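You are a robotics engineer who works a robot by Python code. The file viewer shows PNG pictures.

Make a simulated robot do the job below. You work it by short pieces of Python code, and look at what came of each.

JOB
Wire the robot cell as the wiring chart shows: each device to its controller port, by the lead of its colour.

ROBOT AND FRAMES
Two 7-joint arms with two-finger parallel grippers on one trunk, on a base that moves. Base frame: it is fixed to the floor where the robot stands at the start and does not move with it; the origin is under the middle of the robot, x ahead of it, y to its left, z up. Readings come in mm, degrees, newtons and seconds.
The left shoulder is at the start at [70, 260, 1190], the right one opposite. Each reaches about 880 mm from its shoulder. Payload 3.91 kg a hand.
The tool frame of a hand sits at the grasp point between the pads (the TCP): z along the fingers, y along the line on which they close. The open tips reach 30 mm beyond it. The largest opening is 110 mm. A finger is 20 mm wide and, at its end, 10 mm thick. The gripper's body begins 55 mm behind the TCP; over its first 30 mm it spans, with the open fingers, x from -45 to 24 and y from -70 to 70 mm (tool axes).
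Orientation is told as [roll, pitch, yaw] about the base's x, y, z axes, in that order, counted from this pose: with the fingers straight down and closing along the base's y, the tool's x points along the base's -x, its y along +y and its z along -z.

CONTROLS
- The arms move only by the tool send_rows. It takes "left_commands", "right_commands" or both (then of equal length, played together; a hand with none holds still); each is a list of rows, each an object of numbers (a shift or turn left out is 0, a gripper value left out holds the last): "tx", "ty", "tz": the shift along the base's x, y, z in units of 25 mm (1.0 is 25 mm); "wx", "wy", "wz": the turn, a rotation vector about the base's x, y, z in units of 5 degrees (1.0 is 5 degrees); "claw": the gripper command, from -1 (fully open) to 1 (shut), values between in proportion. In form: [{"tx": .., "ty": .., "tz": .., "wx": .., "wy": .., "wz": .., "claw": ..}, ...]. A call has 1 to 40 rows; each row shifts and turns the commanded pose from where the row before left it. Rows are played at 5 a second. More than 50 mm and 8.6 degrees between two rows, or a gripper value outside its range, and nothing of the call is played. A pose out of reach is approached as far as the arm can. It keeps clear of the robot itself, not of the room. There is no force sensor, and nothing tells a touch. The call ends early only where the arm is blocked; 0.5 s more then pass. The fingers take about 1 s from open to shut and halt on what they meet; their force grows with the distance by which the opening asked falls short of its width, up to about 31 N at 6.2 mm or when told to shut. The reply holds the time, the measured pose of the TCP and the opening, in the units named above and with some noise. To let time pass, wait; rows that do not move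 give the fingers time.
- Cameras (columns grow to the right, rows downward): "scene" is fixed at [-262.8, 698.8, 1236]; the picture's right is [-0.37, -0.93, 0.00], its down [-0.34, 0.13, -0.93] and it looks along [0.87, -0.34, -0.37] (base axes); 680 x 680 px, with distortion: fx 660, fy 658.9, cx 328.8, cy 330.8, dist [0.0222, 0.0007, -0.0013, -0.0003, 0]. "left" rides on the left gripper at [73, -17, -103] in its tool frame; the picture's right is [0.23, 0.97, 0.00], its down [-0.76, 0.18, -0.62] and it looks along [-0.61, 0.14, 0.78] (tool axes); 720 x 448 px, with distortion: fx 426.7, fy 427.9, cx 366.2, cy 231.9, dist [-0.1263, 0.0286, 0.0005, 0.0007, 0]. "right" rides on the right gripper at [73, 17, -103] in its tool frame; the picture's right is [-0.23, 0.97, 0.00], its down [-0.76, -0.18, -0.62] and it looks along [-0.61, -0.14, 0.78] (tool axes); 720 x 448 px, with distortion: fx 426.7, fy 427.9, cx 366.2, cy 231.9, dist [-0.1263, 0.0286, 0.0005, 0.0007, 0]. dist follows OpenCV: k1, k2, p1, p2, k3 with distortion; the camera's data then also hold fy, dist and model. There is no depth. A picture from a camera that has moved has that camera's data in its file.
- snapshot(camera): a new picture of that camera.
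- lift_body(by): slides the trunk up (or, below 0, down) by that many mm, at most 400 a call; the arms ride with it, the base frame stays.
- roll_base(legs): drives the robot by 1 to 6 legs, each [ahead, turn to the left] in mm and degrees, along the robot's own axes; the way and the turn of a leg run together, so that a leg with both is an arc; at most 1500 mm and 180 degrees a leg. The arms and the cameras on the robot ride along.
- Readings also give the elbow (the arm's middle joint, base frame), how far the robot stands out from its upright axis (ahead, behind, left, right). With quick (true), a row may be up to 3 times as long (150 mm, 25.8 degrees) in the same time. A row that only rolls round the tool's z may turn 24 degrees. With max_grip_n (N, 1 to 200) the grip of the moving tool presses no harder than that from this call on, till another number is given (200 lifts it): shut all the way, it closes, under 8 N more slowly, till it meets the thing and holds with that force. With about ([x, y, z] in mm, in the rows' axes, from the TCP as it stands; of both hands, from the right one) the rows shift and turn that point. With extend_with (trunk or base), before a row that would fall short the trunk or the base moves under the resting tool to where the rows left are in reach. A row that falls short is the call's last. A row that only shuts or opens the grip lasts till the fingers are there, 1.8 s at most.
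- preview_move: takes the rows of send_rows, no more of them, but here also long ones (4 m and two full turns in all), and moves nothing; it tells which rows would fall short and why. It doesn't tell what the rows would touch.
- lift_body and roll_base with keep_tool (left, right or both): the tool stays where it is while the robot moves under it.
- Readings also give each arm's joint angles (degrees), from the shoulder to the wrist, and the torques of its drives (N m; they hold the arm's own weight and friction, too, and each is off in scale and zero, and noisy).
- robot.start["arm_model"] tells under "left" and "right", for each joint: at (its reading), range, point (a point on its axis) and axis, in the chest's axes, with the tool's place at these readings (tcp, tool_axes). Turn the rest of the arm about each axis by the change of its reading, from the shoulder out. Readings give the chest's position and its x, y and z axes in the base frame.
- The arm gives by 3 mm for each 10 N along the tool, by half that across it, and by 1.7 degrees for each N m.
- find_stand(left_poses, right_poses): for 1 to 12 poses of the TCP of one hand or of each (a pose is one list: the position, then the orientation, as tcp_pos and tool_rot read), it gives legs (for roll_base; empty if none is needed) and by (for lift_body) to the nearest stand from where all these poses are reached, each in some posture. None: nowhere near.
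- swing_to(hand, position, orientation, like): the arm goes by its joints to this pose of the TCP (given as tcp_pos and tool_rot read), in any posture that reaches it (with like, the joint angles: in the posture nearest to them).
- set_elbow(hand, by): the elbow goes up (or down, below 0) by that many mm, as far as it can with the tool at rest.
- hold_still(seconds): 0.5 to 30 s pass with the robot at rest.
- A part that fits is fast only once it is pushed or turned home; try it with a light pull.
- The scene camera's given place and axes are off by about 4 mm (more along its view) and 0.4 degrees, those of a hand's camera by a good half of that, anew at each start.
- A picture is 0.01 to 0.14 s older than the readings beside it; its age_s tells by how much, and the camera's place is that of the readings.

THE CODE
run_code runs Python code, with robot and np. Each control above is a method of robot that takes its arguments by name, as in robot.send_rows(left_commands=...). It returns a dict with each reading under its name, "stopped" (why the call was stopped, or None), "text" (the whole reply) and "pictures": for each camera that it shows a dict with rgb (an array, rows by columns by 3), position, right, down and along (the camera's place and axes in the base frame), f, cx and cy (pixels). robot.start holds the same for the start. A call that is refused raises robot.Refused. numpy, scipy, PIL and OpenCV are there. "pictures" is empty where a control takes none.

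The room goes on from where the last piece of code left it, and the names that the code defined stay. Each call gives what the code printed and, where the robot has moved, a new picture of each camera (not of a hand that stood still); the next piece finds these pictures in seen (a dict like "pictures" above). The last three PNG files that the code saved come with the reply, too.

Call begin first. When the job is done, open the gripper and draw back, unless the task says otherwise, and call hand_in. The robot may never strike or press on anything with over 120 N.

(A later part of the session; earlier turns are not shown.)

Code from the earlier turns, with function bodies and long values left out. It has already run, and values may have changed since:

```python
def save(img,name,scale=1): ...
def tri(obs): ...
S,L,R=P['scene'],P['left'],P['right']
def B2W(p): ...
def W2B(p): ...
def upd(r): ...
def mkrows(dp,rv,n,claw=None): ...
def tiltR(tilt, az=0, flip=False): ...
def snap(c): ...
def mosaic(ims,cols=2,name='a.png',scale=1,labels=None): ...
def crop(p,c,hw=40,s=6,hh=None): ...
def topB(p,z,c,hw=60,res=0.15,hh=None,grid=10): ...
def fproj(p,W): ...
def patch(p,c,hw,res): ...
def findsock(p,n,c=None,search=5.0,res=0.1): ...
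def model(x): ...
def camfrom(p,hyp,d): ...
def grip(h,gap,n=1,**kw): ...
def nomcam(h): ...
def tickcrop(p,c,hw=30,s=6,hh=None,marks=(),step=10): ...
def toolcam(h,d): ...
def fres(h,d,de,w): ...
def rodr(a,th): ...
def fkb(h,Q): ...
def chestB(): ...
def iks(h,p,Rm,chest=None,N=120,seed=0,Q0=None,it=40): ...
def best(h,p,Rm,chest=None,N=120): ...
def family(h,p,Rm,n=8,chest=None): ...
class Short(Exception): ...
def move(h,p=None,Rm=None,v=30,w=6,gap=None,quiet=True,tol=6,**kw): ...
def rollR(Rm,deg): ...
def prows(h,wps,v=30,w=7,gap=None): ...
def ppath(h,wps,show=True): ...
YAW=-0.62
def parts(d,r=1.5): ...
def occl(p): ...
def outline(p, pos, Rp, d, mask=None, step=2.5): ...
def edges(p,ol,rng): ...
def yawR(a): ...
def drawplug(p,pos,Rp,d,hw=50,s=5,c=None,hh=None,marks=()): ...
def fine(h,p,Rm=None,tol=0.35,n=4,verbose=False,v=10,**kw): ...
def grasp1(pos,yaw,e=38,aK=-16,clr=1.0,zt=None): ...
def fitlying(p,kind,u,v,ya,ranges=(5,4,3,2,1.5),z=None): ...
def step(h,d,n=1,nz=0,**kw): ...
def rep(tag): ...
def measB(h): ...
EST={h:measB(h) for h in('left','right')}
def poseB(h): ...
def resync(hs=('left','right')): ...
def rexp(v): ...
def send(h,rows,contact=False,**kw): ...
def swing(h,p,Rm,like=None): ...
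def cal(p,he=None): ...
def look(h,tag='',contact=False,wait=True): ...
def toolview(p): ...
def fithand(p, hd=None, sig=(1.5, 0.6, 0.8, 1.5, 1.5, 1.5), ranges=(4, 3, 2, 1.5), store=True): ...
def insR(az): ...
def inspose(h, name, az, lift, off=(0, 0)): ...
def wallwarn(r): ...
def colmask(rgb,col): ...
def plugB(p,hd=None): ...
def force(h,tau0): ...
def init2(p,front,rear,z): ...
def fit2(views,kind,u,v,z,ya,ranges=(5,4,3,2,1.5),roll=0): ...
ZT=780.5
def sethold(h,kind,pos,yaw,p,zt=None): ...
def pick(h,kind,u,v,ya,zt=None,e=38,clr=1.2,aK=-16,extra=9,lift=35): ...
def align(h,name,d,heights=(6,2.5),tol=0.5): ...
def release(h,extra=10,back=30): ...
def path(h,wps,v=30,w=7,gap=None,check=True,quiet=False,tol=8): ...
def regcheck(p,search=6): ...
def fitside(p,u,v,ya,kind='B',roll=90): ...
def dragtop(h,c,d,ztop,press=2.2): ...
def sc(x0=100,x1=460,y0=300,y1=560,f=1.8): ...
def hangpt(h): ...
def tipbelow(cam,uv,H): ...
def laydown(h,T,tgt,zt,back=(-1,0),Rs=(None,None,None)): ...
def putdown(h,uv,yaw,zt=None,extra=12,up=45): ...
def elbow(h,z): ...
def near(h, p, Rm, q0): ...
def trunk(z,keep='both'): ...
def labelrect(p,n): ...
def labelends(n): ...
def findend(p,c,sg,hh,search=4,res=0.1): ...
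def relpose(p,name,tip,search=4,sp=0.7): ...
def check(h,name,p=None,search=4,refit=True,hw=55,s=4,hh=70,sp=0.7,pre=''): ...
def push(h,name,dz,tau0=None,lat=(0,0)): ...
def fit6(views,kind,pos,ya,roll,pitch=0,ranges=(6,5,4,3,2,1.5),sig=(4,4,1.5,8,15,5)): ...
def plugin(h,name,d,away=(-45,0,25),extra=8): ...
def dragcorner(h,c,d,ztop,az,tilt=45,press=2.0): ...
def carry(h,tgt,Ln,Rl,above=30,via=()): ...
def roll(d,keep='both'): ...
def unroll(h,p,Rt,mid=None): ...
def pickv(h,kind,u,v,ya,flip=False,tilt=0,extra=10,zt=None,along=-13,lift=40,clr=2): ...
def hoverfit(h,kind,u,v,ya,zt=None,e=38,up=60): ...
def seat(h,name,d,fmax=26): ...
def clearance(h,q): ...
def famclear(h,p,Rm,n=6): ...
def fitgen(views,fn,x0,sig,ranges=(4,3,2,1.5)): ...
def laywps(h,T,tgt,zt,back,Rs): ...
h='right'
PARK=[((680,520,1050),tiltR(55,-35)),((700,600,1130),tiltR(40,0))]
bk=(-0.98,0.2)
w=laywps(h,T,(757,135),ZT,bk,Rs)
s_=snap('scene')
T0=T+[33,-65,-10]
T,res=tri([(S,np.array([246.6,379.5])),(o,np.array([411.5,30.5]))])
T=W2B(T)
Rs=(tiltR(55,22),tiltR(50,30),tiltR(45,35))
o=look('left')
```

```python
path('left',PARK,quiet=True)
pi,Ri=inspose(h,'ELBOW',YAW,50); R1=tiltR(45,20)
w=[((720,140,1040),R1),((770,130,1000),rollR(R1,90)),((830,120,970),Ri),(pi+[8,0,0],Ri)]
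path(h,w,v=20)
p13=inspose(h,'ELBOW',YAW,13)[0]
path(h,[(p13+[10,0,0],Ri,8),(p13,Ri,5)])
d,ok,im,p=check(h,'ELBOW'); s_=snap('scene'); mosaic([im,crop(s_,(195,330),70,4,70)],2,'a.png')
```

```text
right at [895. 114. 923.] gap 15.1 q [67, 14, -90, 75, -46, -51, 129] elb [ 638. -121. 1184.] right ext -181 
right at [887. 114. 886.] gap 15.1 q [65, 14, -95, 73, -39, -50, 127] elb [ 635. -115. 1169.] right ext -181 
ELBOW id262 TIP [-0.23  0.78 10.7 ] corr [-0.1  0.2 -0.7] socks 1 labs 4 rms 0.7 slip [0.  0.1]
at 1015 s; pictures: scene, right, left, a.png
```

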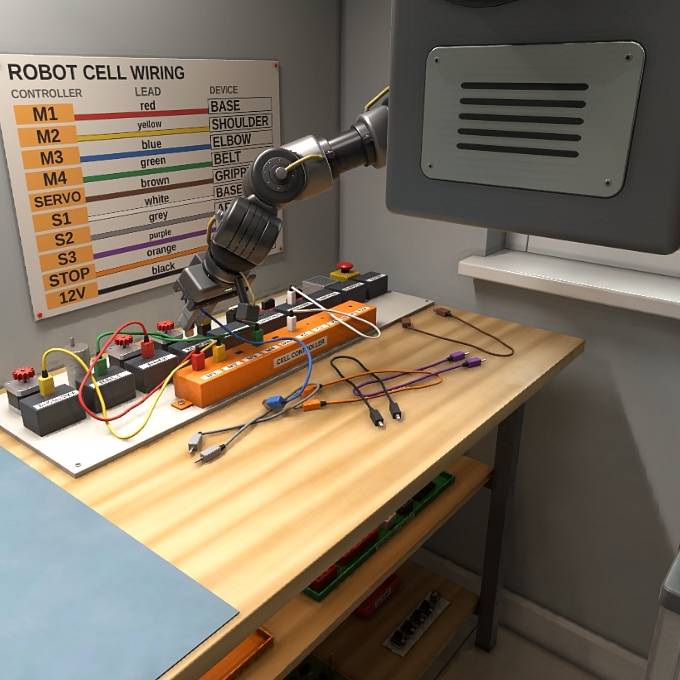

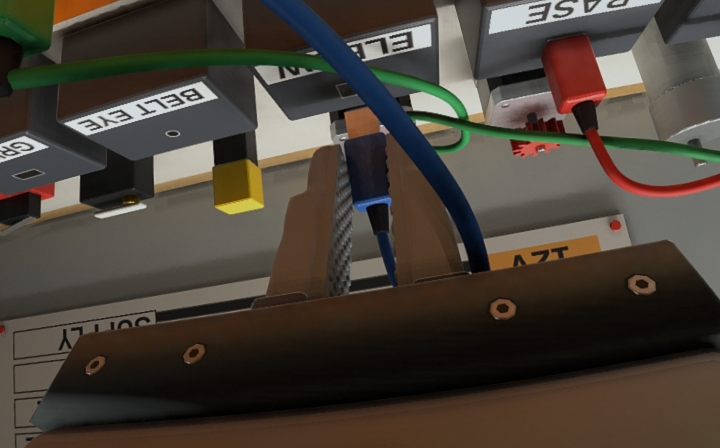

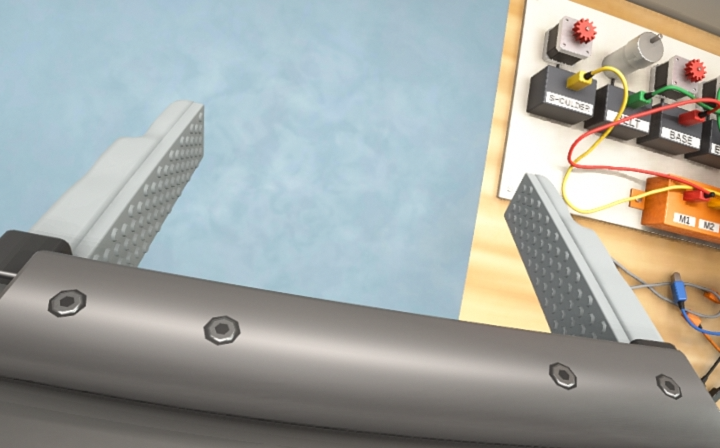

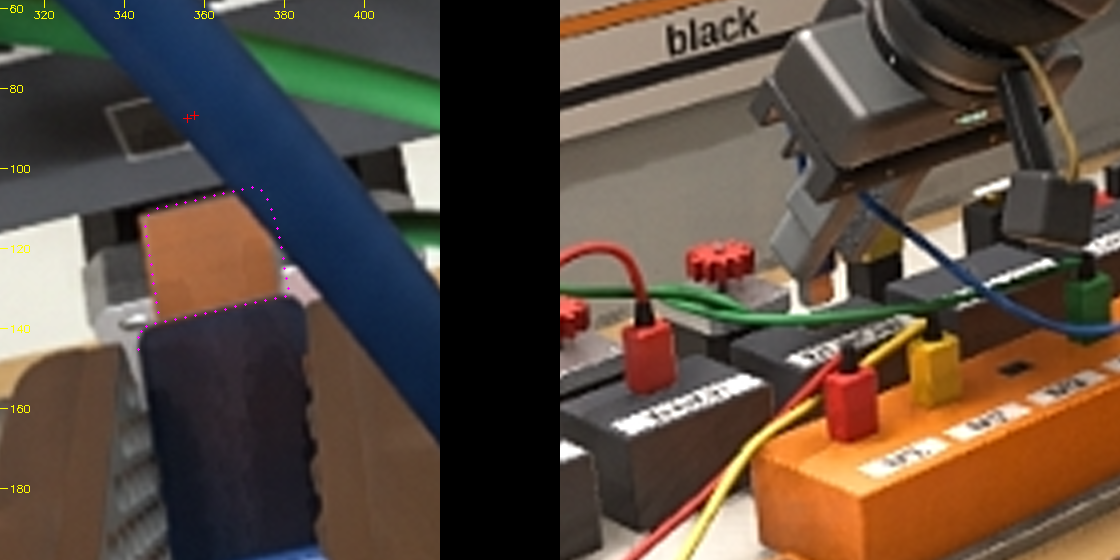

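```python
d,ok,im0,p=check(h,'ELBOW'); print(poseB(h)[0],p13,measB(h)[0])
d,im=align(h,'ELBOW',d); mosaic([im0,im],2,'a.png')
```

```text
ELBOW id263 TIP [-0.22  0.86 10.7 ] corr [-0.1  0.2 -0.7] socks 1 labs 4 rms 0.7 slip [0.  0.1]
[887.27 114.24 886.24] [887.41 114.28 886.73] [887.11 113.94 884.2 ]
ELBOW id264 TIP [-0.86  0.48  6.54] corr [-0.2  0.6 -0.6] socks 0 labs 4 rms 0.6 slip [0.  0.1]
ELBOW id265 TIP [-0.04 -0.14  2.34] corr [ 0.2  0.2 -0.2] socks 0 labs 4 rms 0.5 slip [0.  0.1]
at 1018 s; pictures: scene, right, a.png
```

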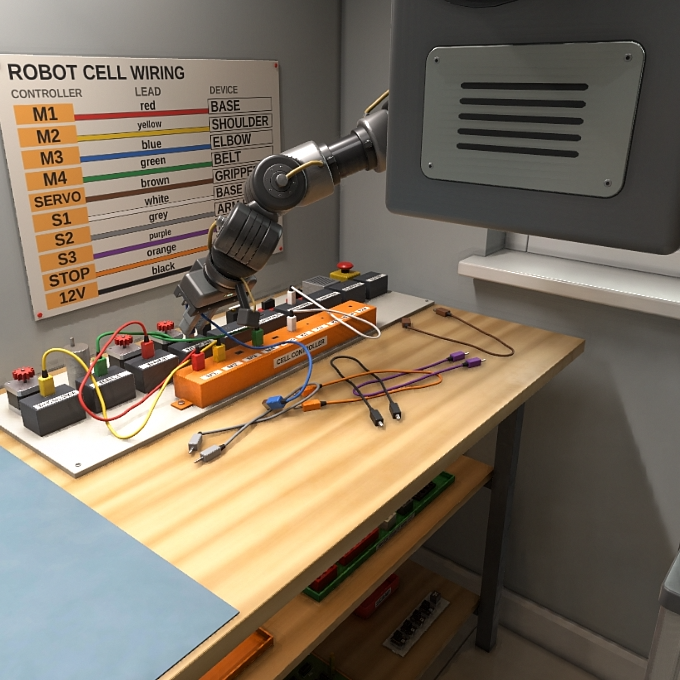

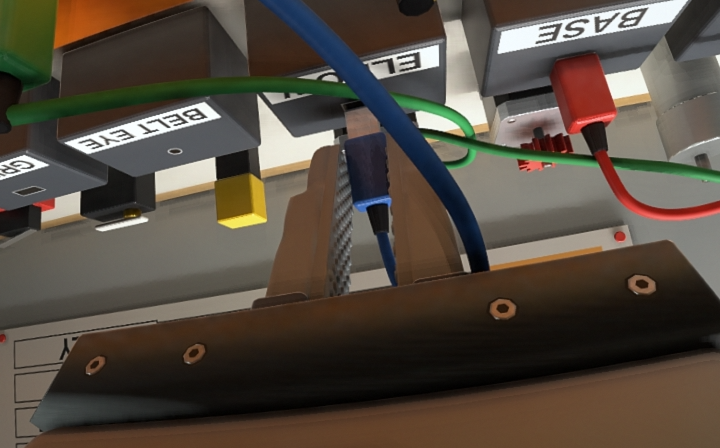

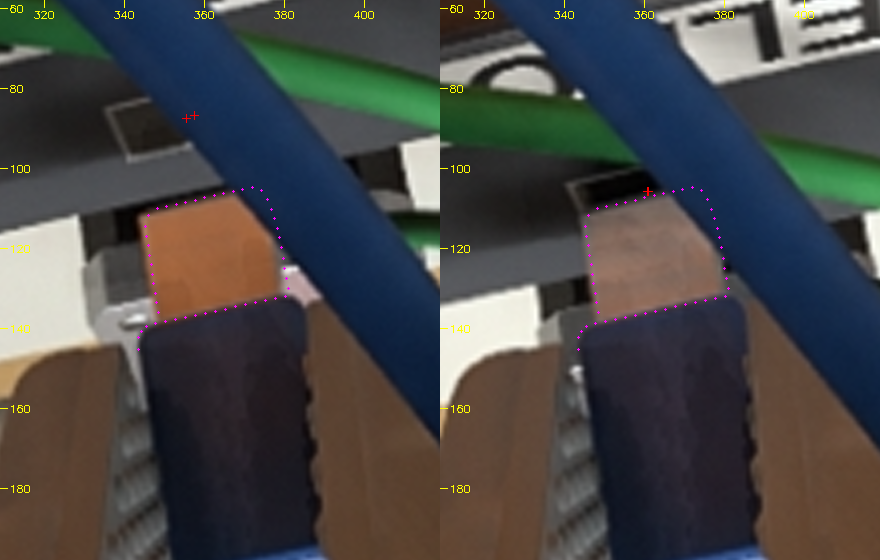

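```python
ims=seat(h,'ELBOW',d); a=release(h,8,back=45); s_=snap('scene')
mosaic([ims[0],ims[-1],crop(s_,(215,330),70,4,70)],3,'a.png')
```

```text
lag [-0.7  1.6  1. ] F [-0.  0.  1.] ELBOW id266 TIP [ 0.    0.12 -1.71] corr [ 0.4 -0.2 -0.5] socks 0 labs 4 rms 0.5 slip [0.2 0. ]
  lag [-0.3  1.5  1.4] F [-2.  1.  4.] ELBOW id267 TIP [ 0.34  0.25 -5.61] corr [ 0.3 -0.  -0.3] socks 0 labs 3 rms 0.4 slip [ 0. -0.]
  lag [-0.5  1.7  3.9] F [-0.  1.  6.] ELBOW id268 TIP [ 0.28  0.19 -6.61] corr [ 0.3 -0.3 -0.9] socks 0 labs 3 rms 0.5 slip [ 0.2 -0. ]
  lag [-0.2  2.2  5.1] F [-3.  1. 10.] ELBOW id269 TIP [ 1.04  0.08 -7.9 ] corr [ 0.6 -0.9 -0.4] socks 0 labs 4 rms 0.9 slip [ 0.2 -0. ]
  lag [-0.6  2.2  4.3] F [-2.  0.  8.] ELBOW id270 TIP [  0.11   0.33 -11.4 ] corr [ 0.1 -0.6 -0.1] socks 0 labs 1 rms 0.1 slip [ 0.1 -0.1]
  lag [-1.2  1.4  5.7] F [-5. -1. 14.] ELBOW id271 TIP [ -0.29   0.18 -11.84] corr [0.2 0.1 0.4] socks 0 labs 1 rms 0.1 slip [ 0.1 -0.1]
  lag [-0.2  0.8 -2.4] F [ 0.  3. -8.] ELBOW id272 TIP [  0.33   0.38 -12.07] corr [ 0.6  0.7 -0.5] socks 0 labs 2 rms 0.1 slip [ 0.2 -0.1]
SEATED ELBOW home -11.84 on pull -12.07
at 1031 s; pictures: scene, right, a.png
```

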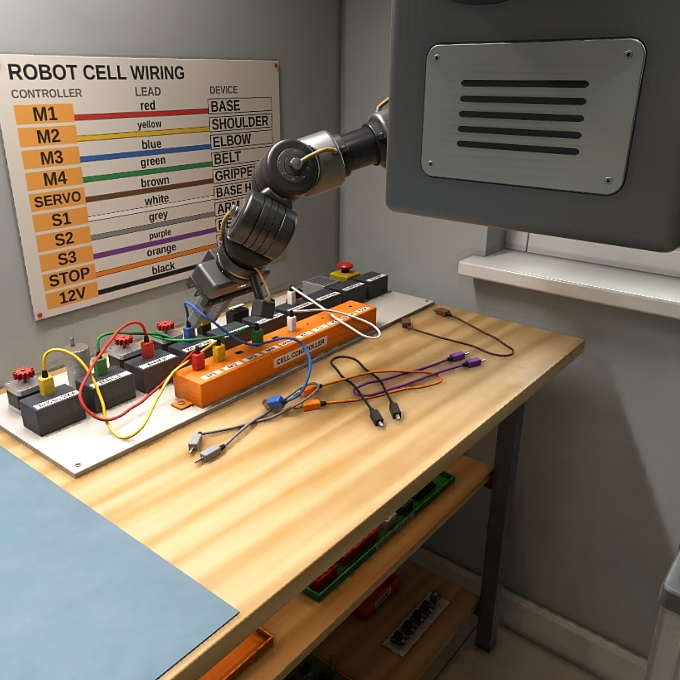

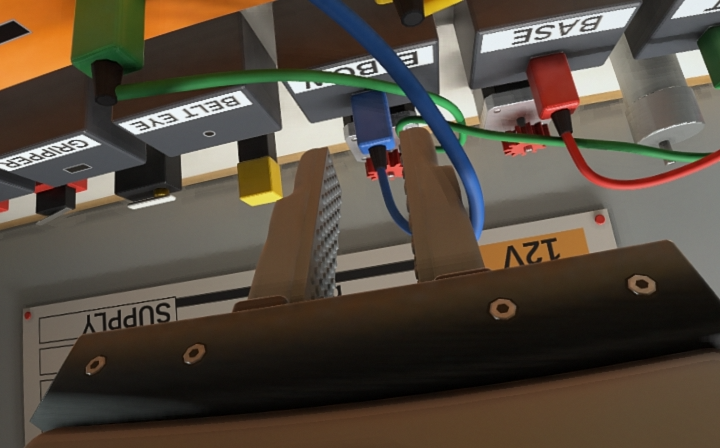

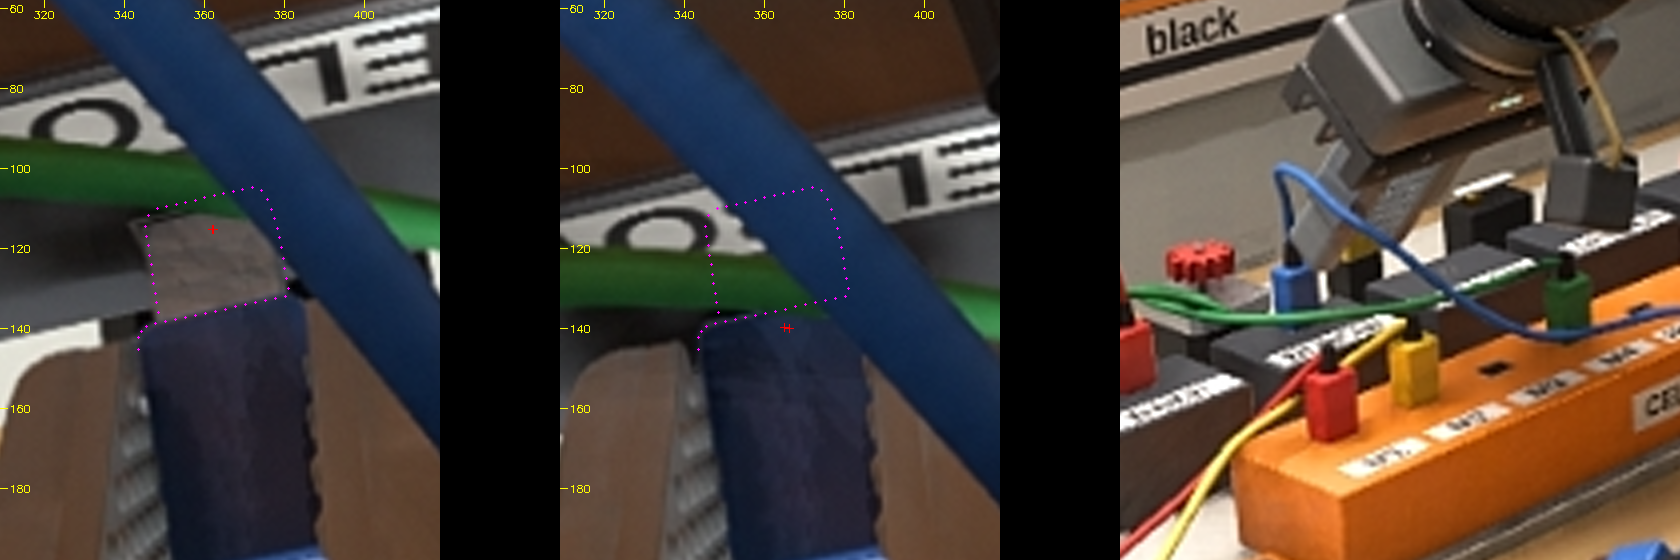

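```python
p0,Rn=poseB(h); move(h,p0-Rn[:,2]*65,v=10)
unroll(h,(665,100,930),tiltR(35,25))
p=look(h); save(topB(p,ZT+6,(715,115),hw=80,res=0.2,hh=60),'a.png')
```

```text
32 right hand would fall short: row 29, 32 (row 29: the arm would meet the robot's body; short by 9.0 mm and 6.0 degrees; another posture of the arm reaches the last pose; with extend_with the robot looks for a place from which the rows are in reach)
Traceback (most recent call last):
  File "code138", line 2, in <module>
    unroll(h,(665,100,930),tiltR(35,25))
    ~~~~~~^^^^^^^^^^^^^^^^^^^^^^^^^^^^^^
  File "code98", line 4, in unroll
    path(h,[(p0+[-25,0,60] if mid is None else mid,tiltR(45,0,True)),(None,rollR(tiltR(45,0,True),sg*90)),(p,Rt)],gap=100)
    ~~~~^^^^^^^^^^^^^^^^^^^^^^^^^^^^^^^^^^^^^^^^^^^^^^^^^^^^^^^^^^^^^^^^^^^^^^^^^^^^^^^^^^^^^^^^^^^^^^^^^^^^^^^^^^^^^^^^^^
  File "code54", line 4, in path
    ppath(h,wps); raise Short('preview')
                  ^^^^^^^^^^^^^^^^^^^^^^
Short: preview
at 1033 s; pictures: scene, right
```

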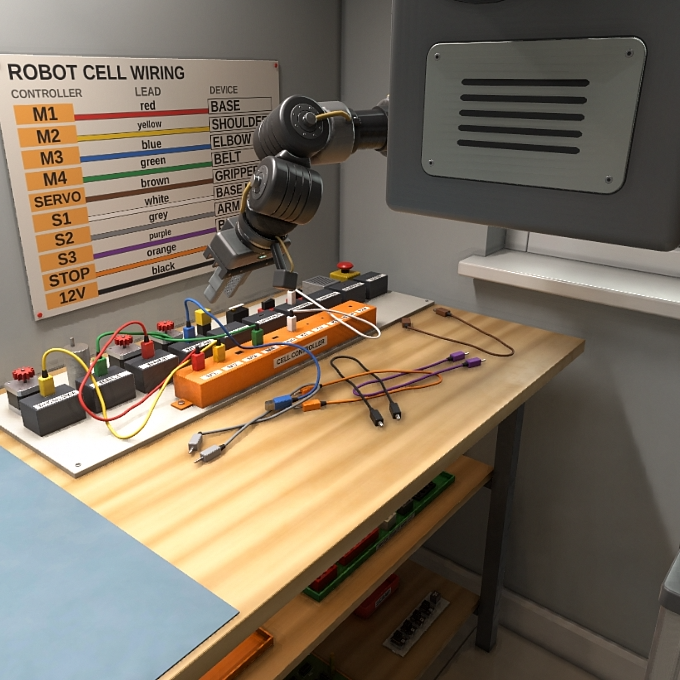

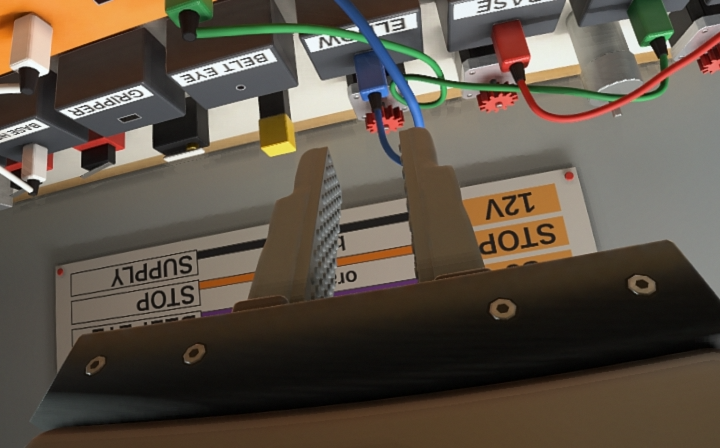

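```python
unroll(h,(700,100,920),tiltR(35,50),mid=np.array([800,115,990.]))
p=look(h); save(topB(p,ZT+6,(715,115),hw=80,res=0.2,hh=60),'a.png')
```

```text
right at [700. 100. 920.] gap 100.4 q [80, 31, -123, 115, -20, -35, -80] elb [ 624. -231. 1257.] right ext -303
at 1041 s; pictures: scene, right, a.png
```

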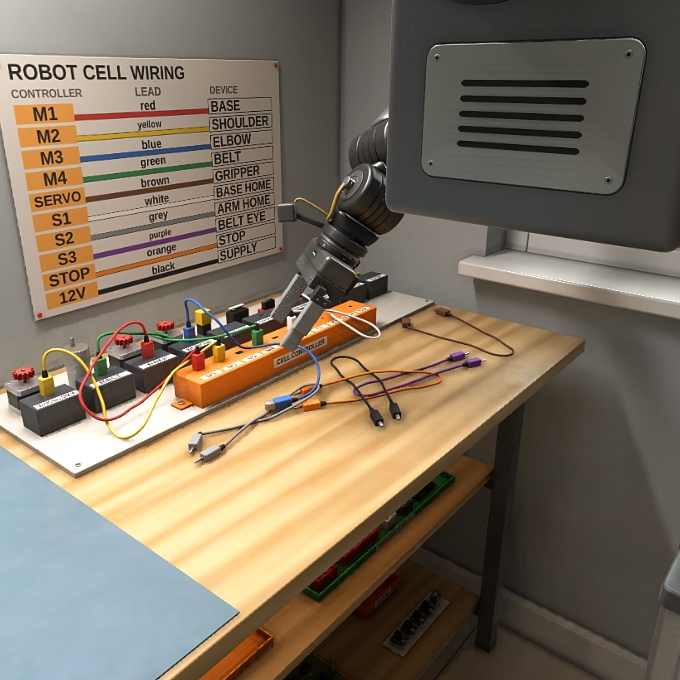

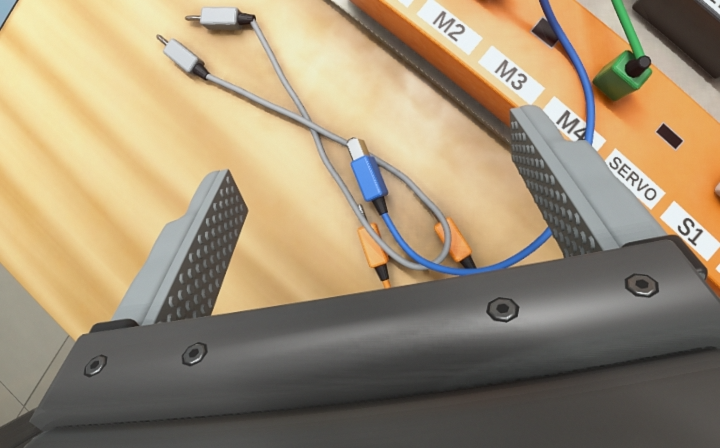

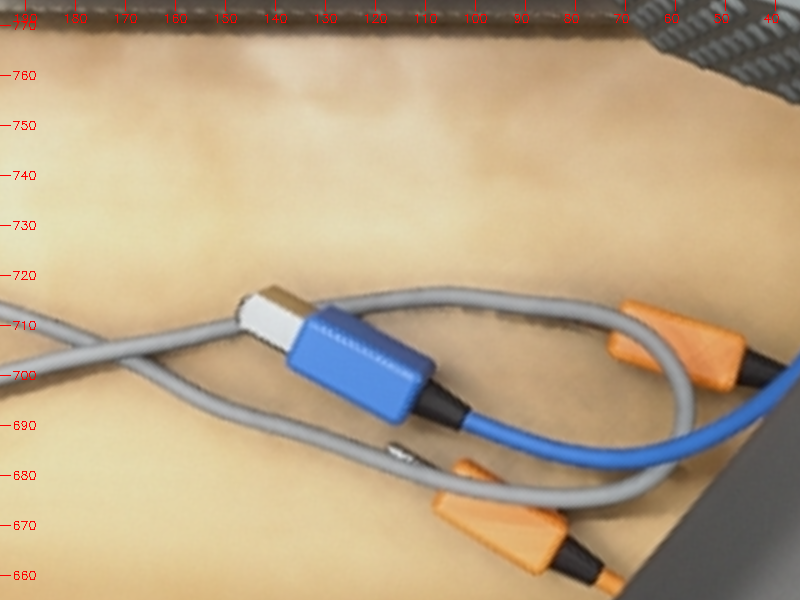

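```python
p1=p
path(h,[((700,118,880),tiltR(0,65))],gap=45); p2=look(h)
for r0 in (-90,-60,-30,30,60):
    x,e,Rf,ims=fit6([p1,p2],'B',np.array([707,135,ZT+9]),64,r0); print(r0,x,round(e,2))
mosaic([tickcrop(p1,(370,180),45,5,55),tickcrop(p2,fproj(p2,B2W([703,125,ZT+8]))[0],45,5,55)],2,'a.png')
```

```text
right at [700. 118. 880.] gap 44.7 q [85, 6, -124, 92, -56, -6, -71] elb [ 673.  -69. 1279.] right ext -137 
-90 [707.54 133.51 789.12  62.22 -89.39   5.25] 0.6
-60 [708.77 133.08 789.83  61.07 -73.33   4.8 ] 0.57
-30 [709.02 132.96 791.82  60.81   7.71   0.61] 0.55
30 [709.04 132.99 791.79  60.81   7.83   0.79] 0.55
60 [709.1  132.97 789.93  60.72  80.26   3.28] 0.45
at 1043 s; pictures: scene, right, a.png
```

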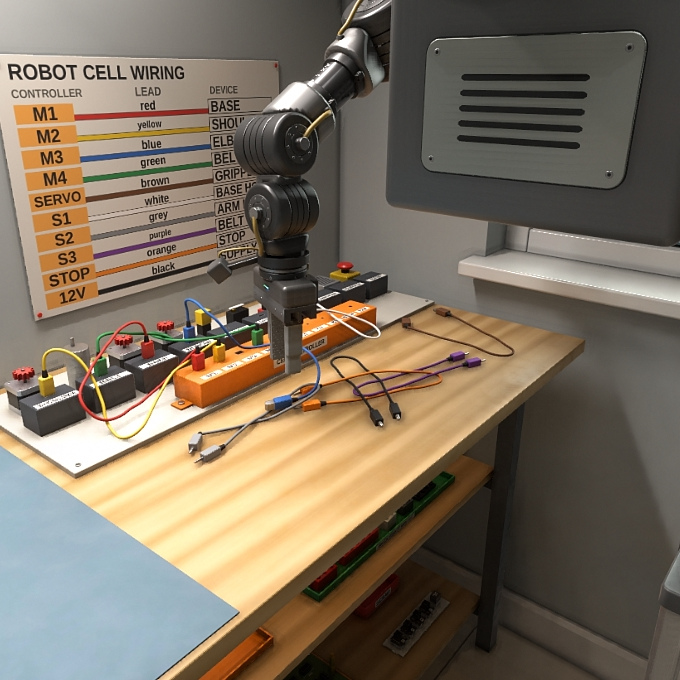

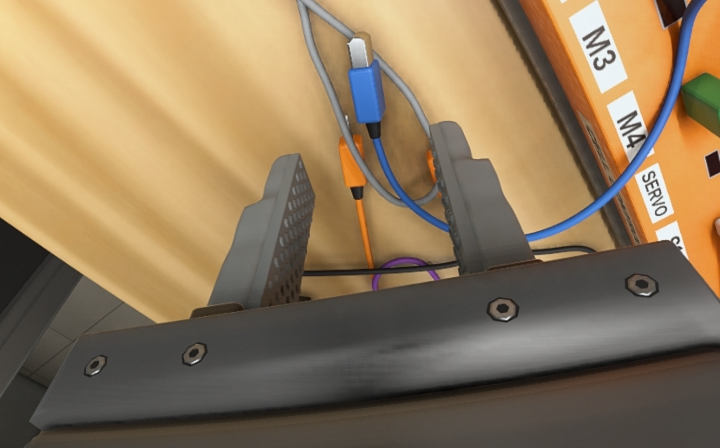

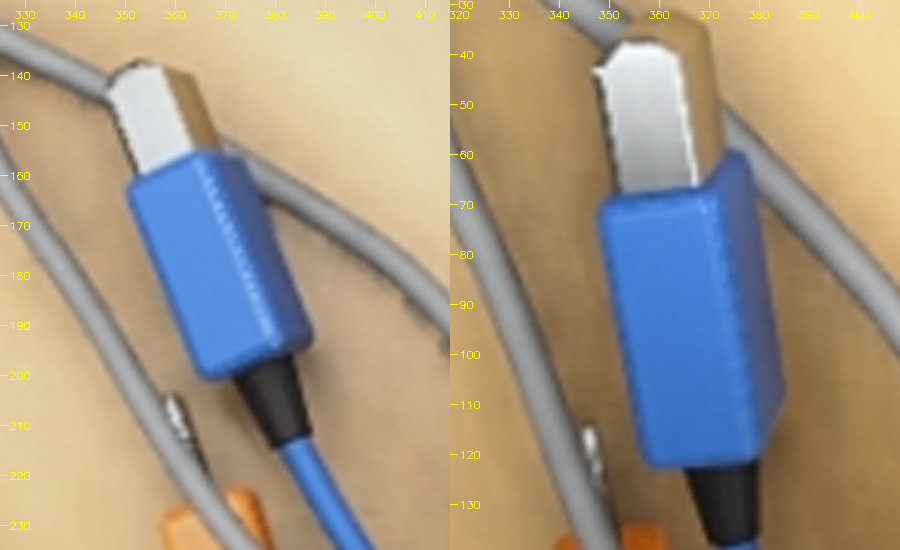

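```python
ya=61; d_=yawR(ya)[:,0]; l_=yawR(ya)[:,1]; c=np.array([709,133,0.])-13*d_
Rv=tiltR(0,ya); G=np.r_[c[:2],ZT+13+30]+l_*10
path(h,[(G+[0,0,20],Rv),(G,Rv,5)],gap=45)
move(h,G+l_*22,v=3); p3=look(h)
move(h,G+l_*20+[0,0,35],v=10); move(h,np.r_[c[:2],ZT+85]+l_*12,v=10); p4=look(h)
mosaic([crop(p3,(380,150),60,4,70),crop(p4,(370,110),60,4,70)],2,'a.png')
```

```text
right at [694. 126. 824.] gap 44.7 q [78, 4, -126, 83, -52, -9, -71] elb [ 660.  -56. 1237.] right ext -124
at 1050 s; pictures: scene, right, a.png
```

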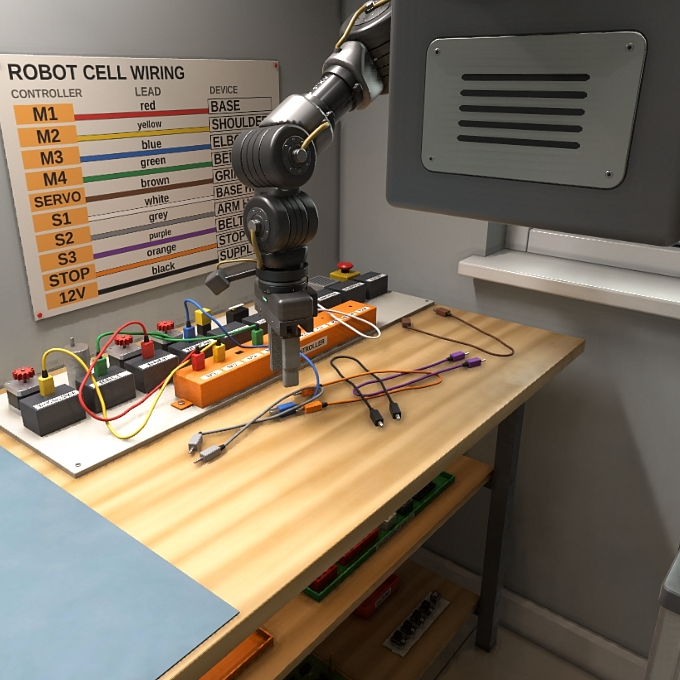

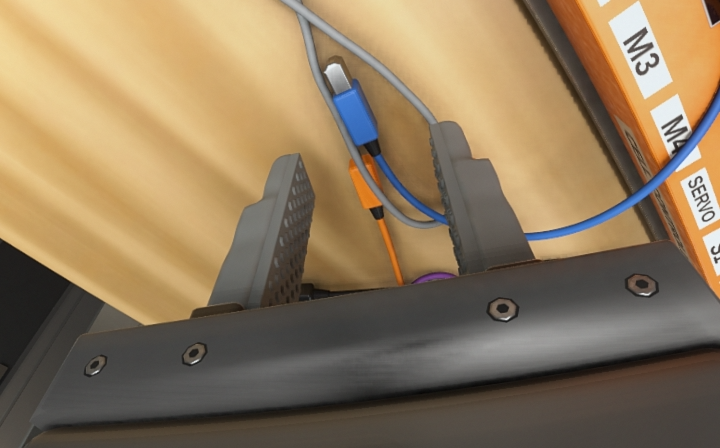

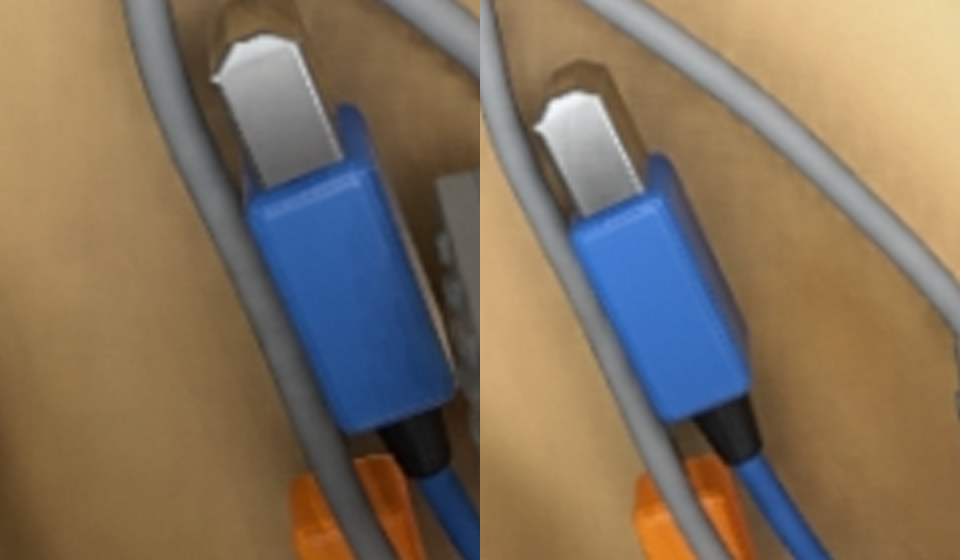

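```python
u0,v0,y0=init2(p4,(347,88),(372,147),ZT+8); print(u0,v0,y0)
x,er,im=fitside(p4,u0,v0,y0); print(x,er); save(im,'a.png')
ya=x[2]; c=np.r_[x[:2],0]-11*yawR(ya)[:,0]; Rv=tiltR(0,ya); G=np.r_[c[:2],ZT+8+30]
def rolled(c2,ya2,ang,zt):
    R2=rexp(yawR(ya2)[:,0]*ang)@tiltR(0,ya2); return np.r_[c2,zt]-30*R2[:,2],R2
G2,R2=rolled([742,145],65,-50,ZT+15); print(G2,R2[:,2])
ppath(h,[(G,Rv),(G+[0,0,40],Rv),(G2+[0,0,30],R2),(G2,R2)]); famclear(h,G2,R2,4)
```

```text
693.6299199789133 141.27505659072352 69.29170033551165
[693.08 142.75  71.02] 0.528851416179294
[721.17 154.71 814.78] [ 0.69 -0.32 -0.64]
13 every row is in reach
   [10, -14, -52, 70, 76, -39, 93] 8 elb [379.  62. 981.] {'sill': 374, 'wall': 526, 'wallLow': 456, 'window': 493, 'back': 318}
   [44, 3, -113, 78, 48, -94, 172] 0 elb [ 551.  -49. 1051.] {'sill': 290, 'wall': 357, 'wallLow': 367, 'window': 407, 'back': 318}
   [45, 5, -109, 81, 28, -94, -172] 0 elb [ 556.  -62. 1056.] {'sill': 280, 'wall': 343, 'wallLow': 357, 'window': 395, 'back': 318}
   [66, -22, -142, 68, -80, -47, -40] 1 elb [ 602.  102. 1169.] {'sill': 478, 'wall': 481, 'wallLow': 551, 'window': 520, 'back': 318}
at 1050 s; pictures: scene, a.png
```

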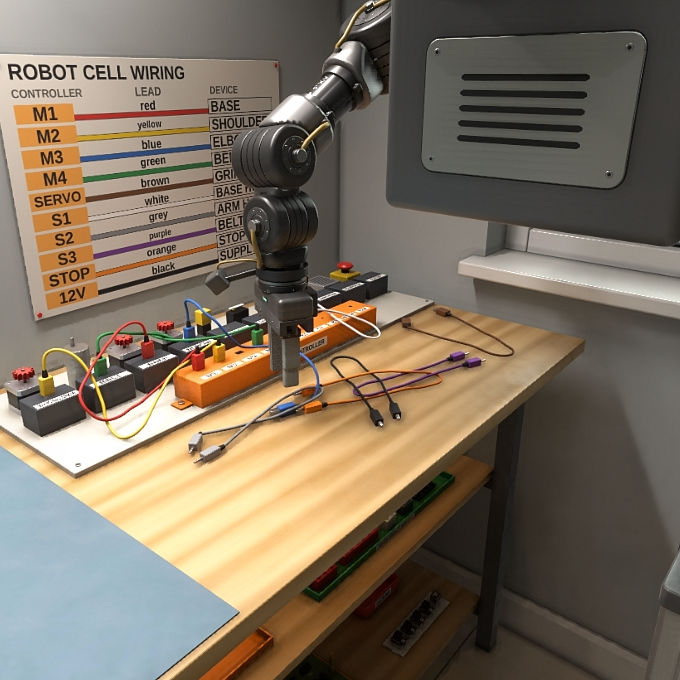

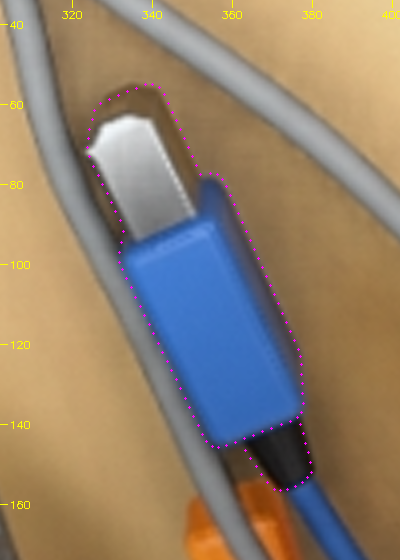

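```python
G=np.r_[c[:2],ZT+10.5+30]
path(h,[(G+[0,0,25],Rv),(G+[0,0,8],Rv,6),(G,Rv,3)],gap=22)
grip(h,13); r=grip(h,0,2); print('gap',r[h+'_finger_gap'])
move(h,G+[0,0,35],v=8); pa=look(h)
G2,R2=rolled([742,145],65,-48,ZT+12.3)
path(h,[(G2+[0,0,30],R2,10),(G2+[0,0,6],R2,6)]); pb=look(h); s_=snap('scene')
mosaic([crop(pa,(370,150),60,4,70),crop(pb,(370,150),60,4,70),crop(s_,(270,390),60,4,70)],3,'a.png'); print(measB(h)[0]-EST[h][0])
```

```text
right at [690. 132. 821.] gap 21.8 q [78, 3, -124, 84, -54, -9, -80] elb [ 662.  -56. 1226.] right ext -124 
gap 11.2
right at [722. 154. 819.] gap 11.2 q [67, -19, -136, 72, -82, -49, -42] elb [ 612.   83. 1167.] right ext -123 
[ 0.59 -0.29 -0.22]
at 1058 s; pictures: scene, right, a.png
```

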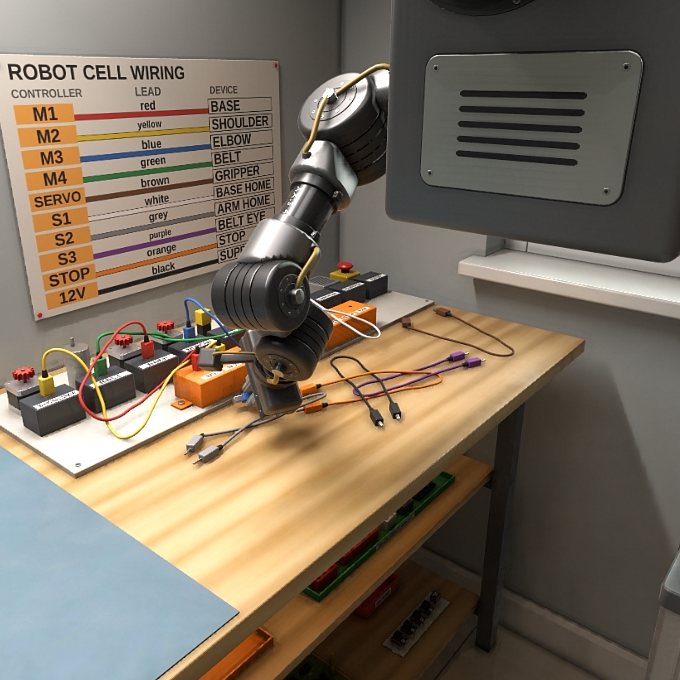

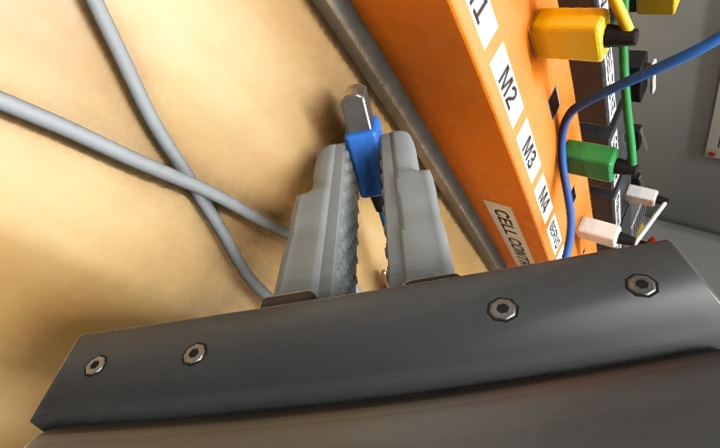

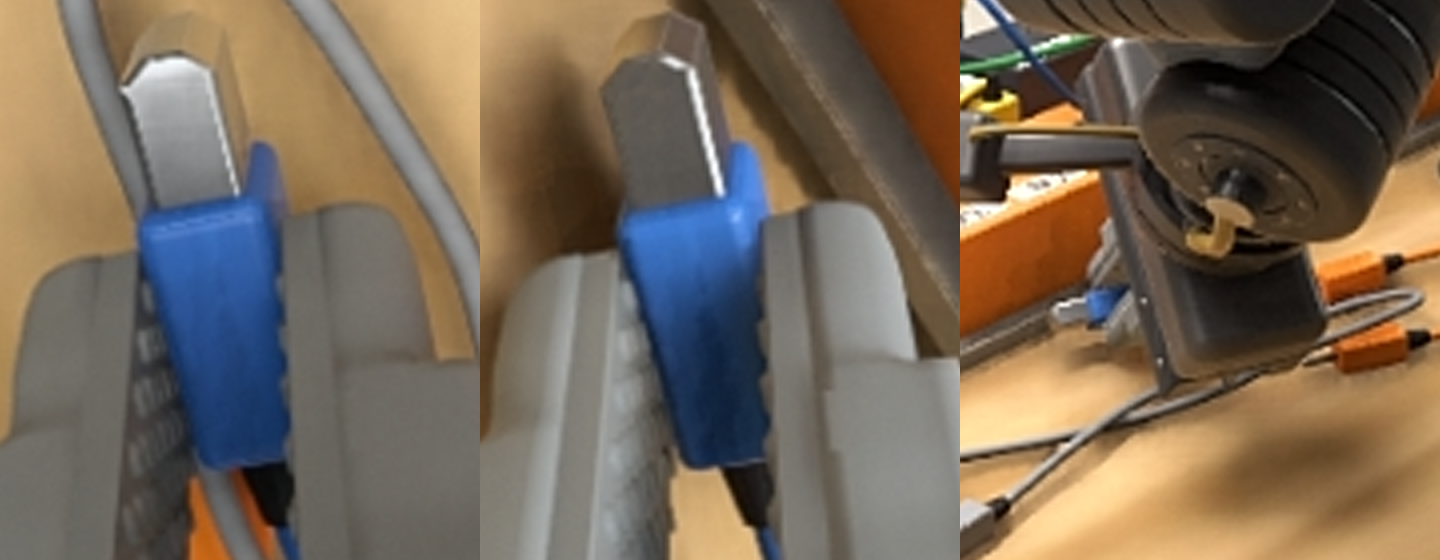

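```python
move(h,G2+[0,0,0.6],R2,v=3); grip(h,16.5,2,contact=True)
l_=yawR(65)[:,1]
send(h,mkrows(B2W(l_*14+[0,0,2]),[0,0,0],7),contact=True); pa=look(h)
move(h,poseB(h)[0]+l_*8+[0,0,45],v=10)
path(h,[((720,115,880),tiltR(45,60))],gap=45); p=look(h)
mosaic([crop(pa,(370,150),60,4,70),topB(p,ZT+6,(740,140),hw=60,res=0.2,hh=55)],2,'a.png')
```

```text
resync right [  6.01  -3.54 -19.78] [0.2  0.19 0.24] 
right at [707.72 160.17 840.6 ] err [  6.01  -3.54 -19.78] [0.2  0.19 0.24] gap 17.0 q [71.8, -23.3, -141.0, 79.0, -84.2, -41.4, -31.4] elb [ 614.  114. 1196.]
Traceback (most recent call last):
  File "code144", line 4, in <module>
    move(h,poseB(h)[0]+l_*8+[0,0,45],v=10)
    ~~~~^^^^^^^^^^^^^^^^^^^^^^^^^^^^^^^^^^
  File "code22", line 10, in move
    if bad: raise Short(r['text'].split('time:')[0])
            ^^^^^^^^^^^^^^^^^^^^^^^^^^^^^^^^^^^^^^^^
Short
at 1064 s; pictures: scene, right
```

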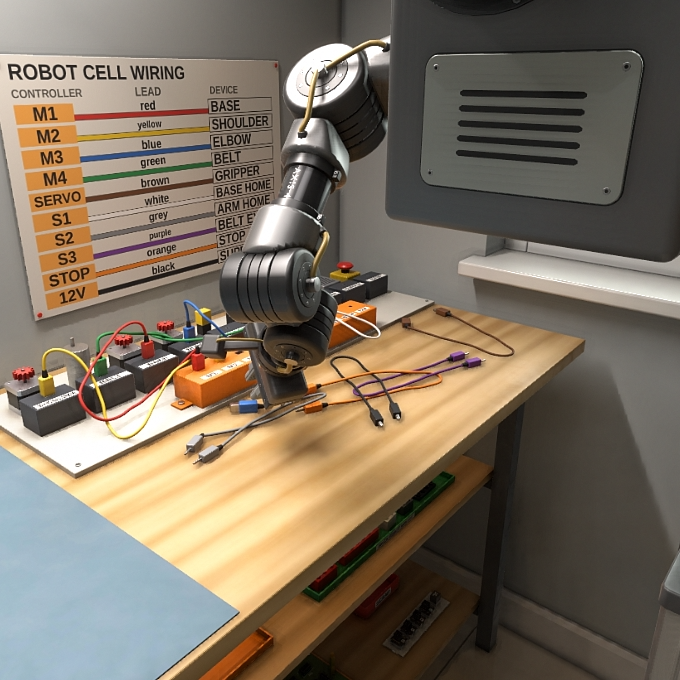

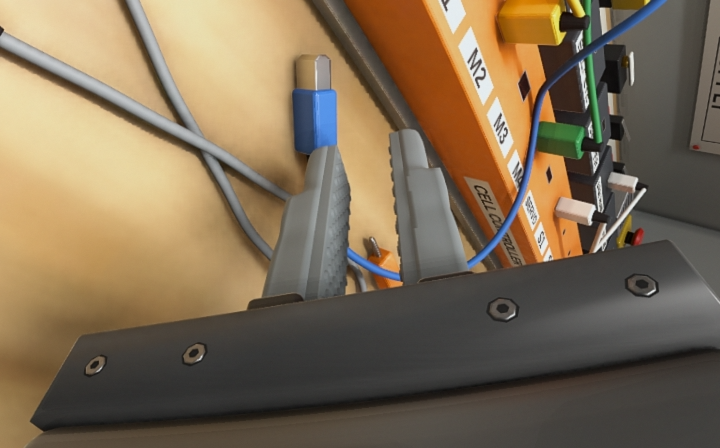

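```python
path(h,[((725,140,860),tiltR(10,60)),((720,115,880),tiltR(45,60))],gap=45); p=look(h)
mosaic([crop(pa,(370,150),60,4,70),topB(p,ZT+6,(740,150),hw=60,res=0.2,hh=55)],2,'a.png')
```

```text
right at [720. 116. 880.] gap 45.1 q [68, 35, -115, 104, -8, -21, -107] elb [ 590. -251. 1187.] right ext -322
at 1068 s; pictures: scene, right, a.png
```

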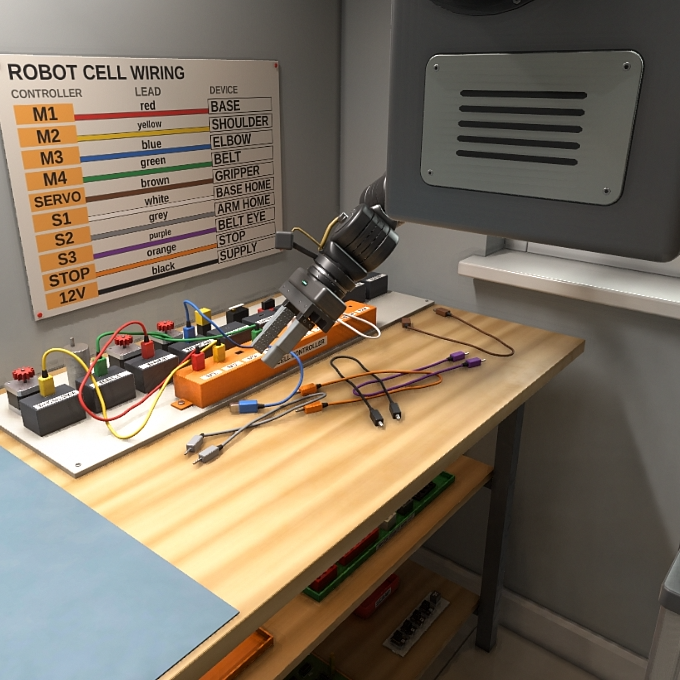

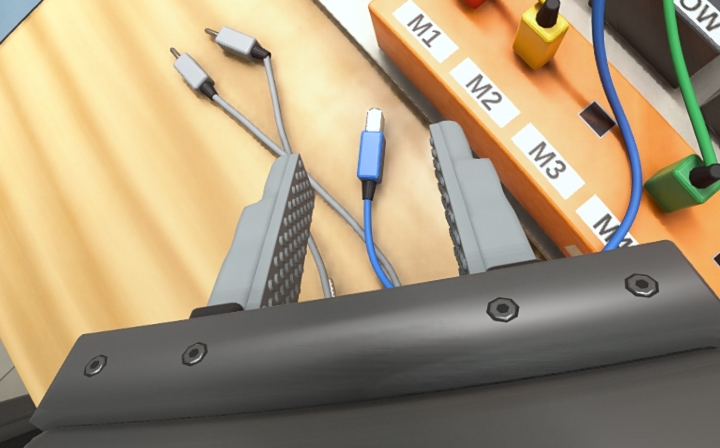

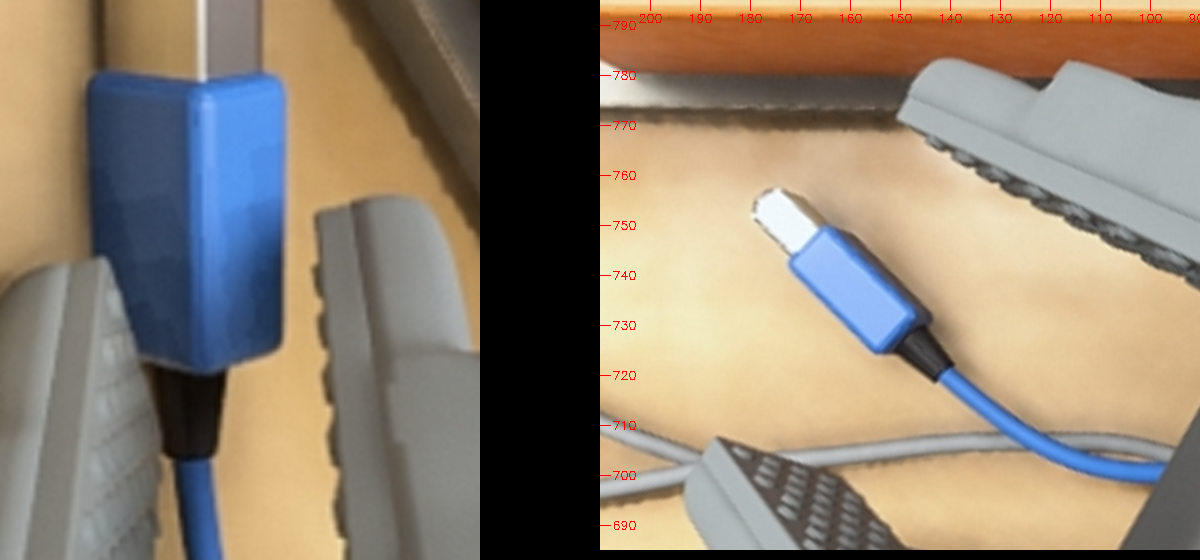

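```python
u0,v0,y0=init2(p,(372,133),(369,180),ZT+8)
x,er,im=fitside(p,u0,v0,y0); print(x,er); save(im,'a.png')
ya=x[2]; c=np.r_[x[:2],0]-13*yawR(ya)[:,0]; Rv=tiltR(0,ya); G=np.r_[c[:2],ZT+10.5+30]
for (c2,ya2,ang) in [([630,200],70,48),([630,200],55,48),([630,200],85,48),([630,200],85,35)]:
    G2,R2=rolled(c2,ya2,ang,ZT+12.3); print(c2,ya2,ang)
    ppath(h,[(G+[0,0,30],Rv),(G,Rv),(G+[0,0,40],Rv),(G2+[0,0,30],R2),(G2,R2),(G2+[15,-5,40],R2)])
```

```text
[745.71 165.85  44.62] 0.4341990516163545
[630, 200] 70 48
21 every row is in reach
[630, 200] 55 48
21 every row is in reach
[630, 200] 85 48
22 right hand would fall short: row 19, 20 (row 19: joint 3 at its end (1 is at the shoulder); short by 8.0 mm and 6.0 degrees; another posture of the arm reaches the last pose; with extend_with the robot looks for a place from which the rows are in reach)
[630, 200] 85 35
21 every row is in reach
at 1068 s; pictures: scene, a.png
```

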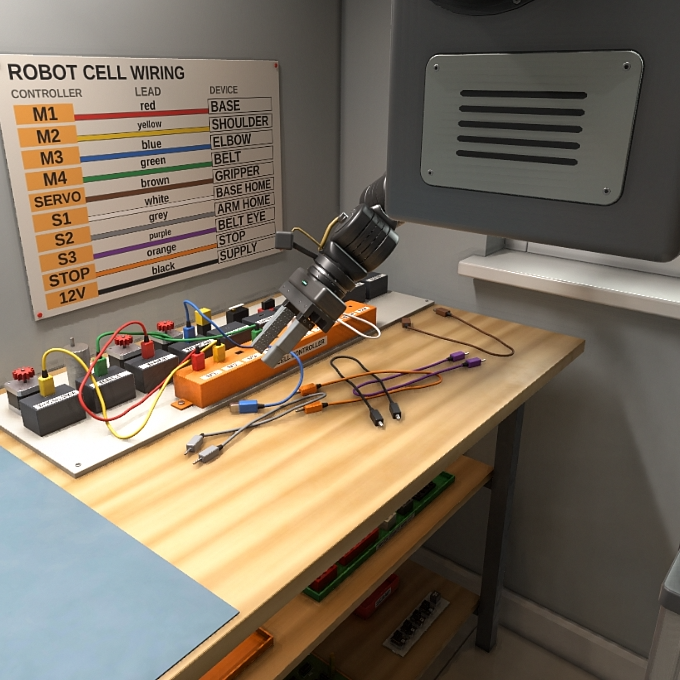

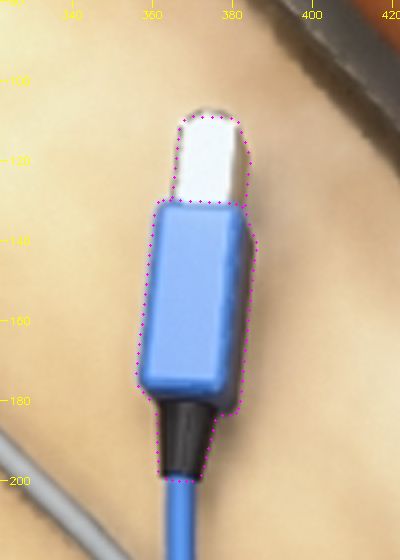

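```python
path(h,[(G+[0,0,40],Rv),(G+[0,0,8],Rv,8),(G,Rv,3)],gap=22)
grip(h,13); r=grip(h,0,2); print('gap',r[h+'_finger_gap'])
G2,R2=rolled([630,200],70,48,ZT+12.3)
path(h,[(G+[0,0,35],Rv,10),((640,195,865),tiltR(0,70),12),(G2+[0,0,30],R2,10),(G2+[0,0,6],R2,6)]); pb=look(h); s_=snap('scene')
mosaic([crop(pb,(370,150),60,4,70),crop(s_,(290,400),80,3.5,80)],2,'a.png'); print(measB(h)[0]-EST[h][0])
```

```text
right at [736. 156. 821.] gap 21.8 q [74, 0, -116, 68, -60, -5, -65] elb [ 660.  -28. 1206.] right ext -118 
gap 10.9
right at [651. 192. 819.] gap 10.9 q [68, -13, -138, 35, -56, 65, -103] elb [ 625.   50. 1160.] right ext -119 
[ 0.17 -0.31  0.79]
at 1078 s; pictures: scene, right, a.png
```

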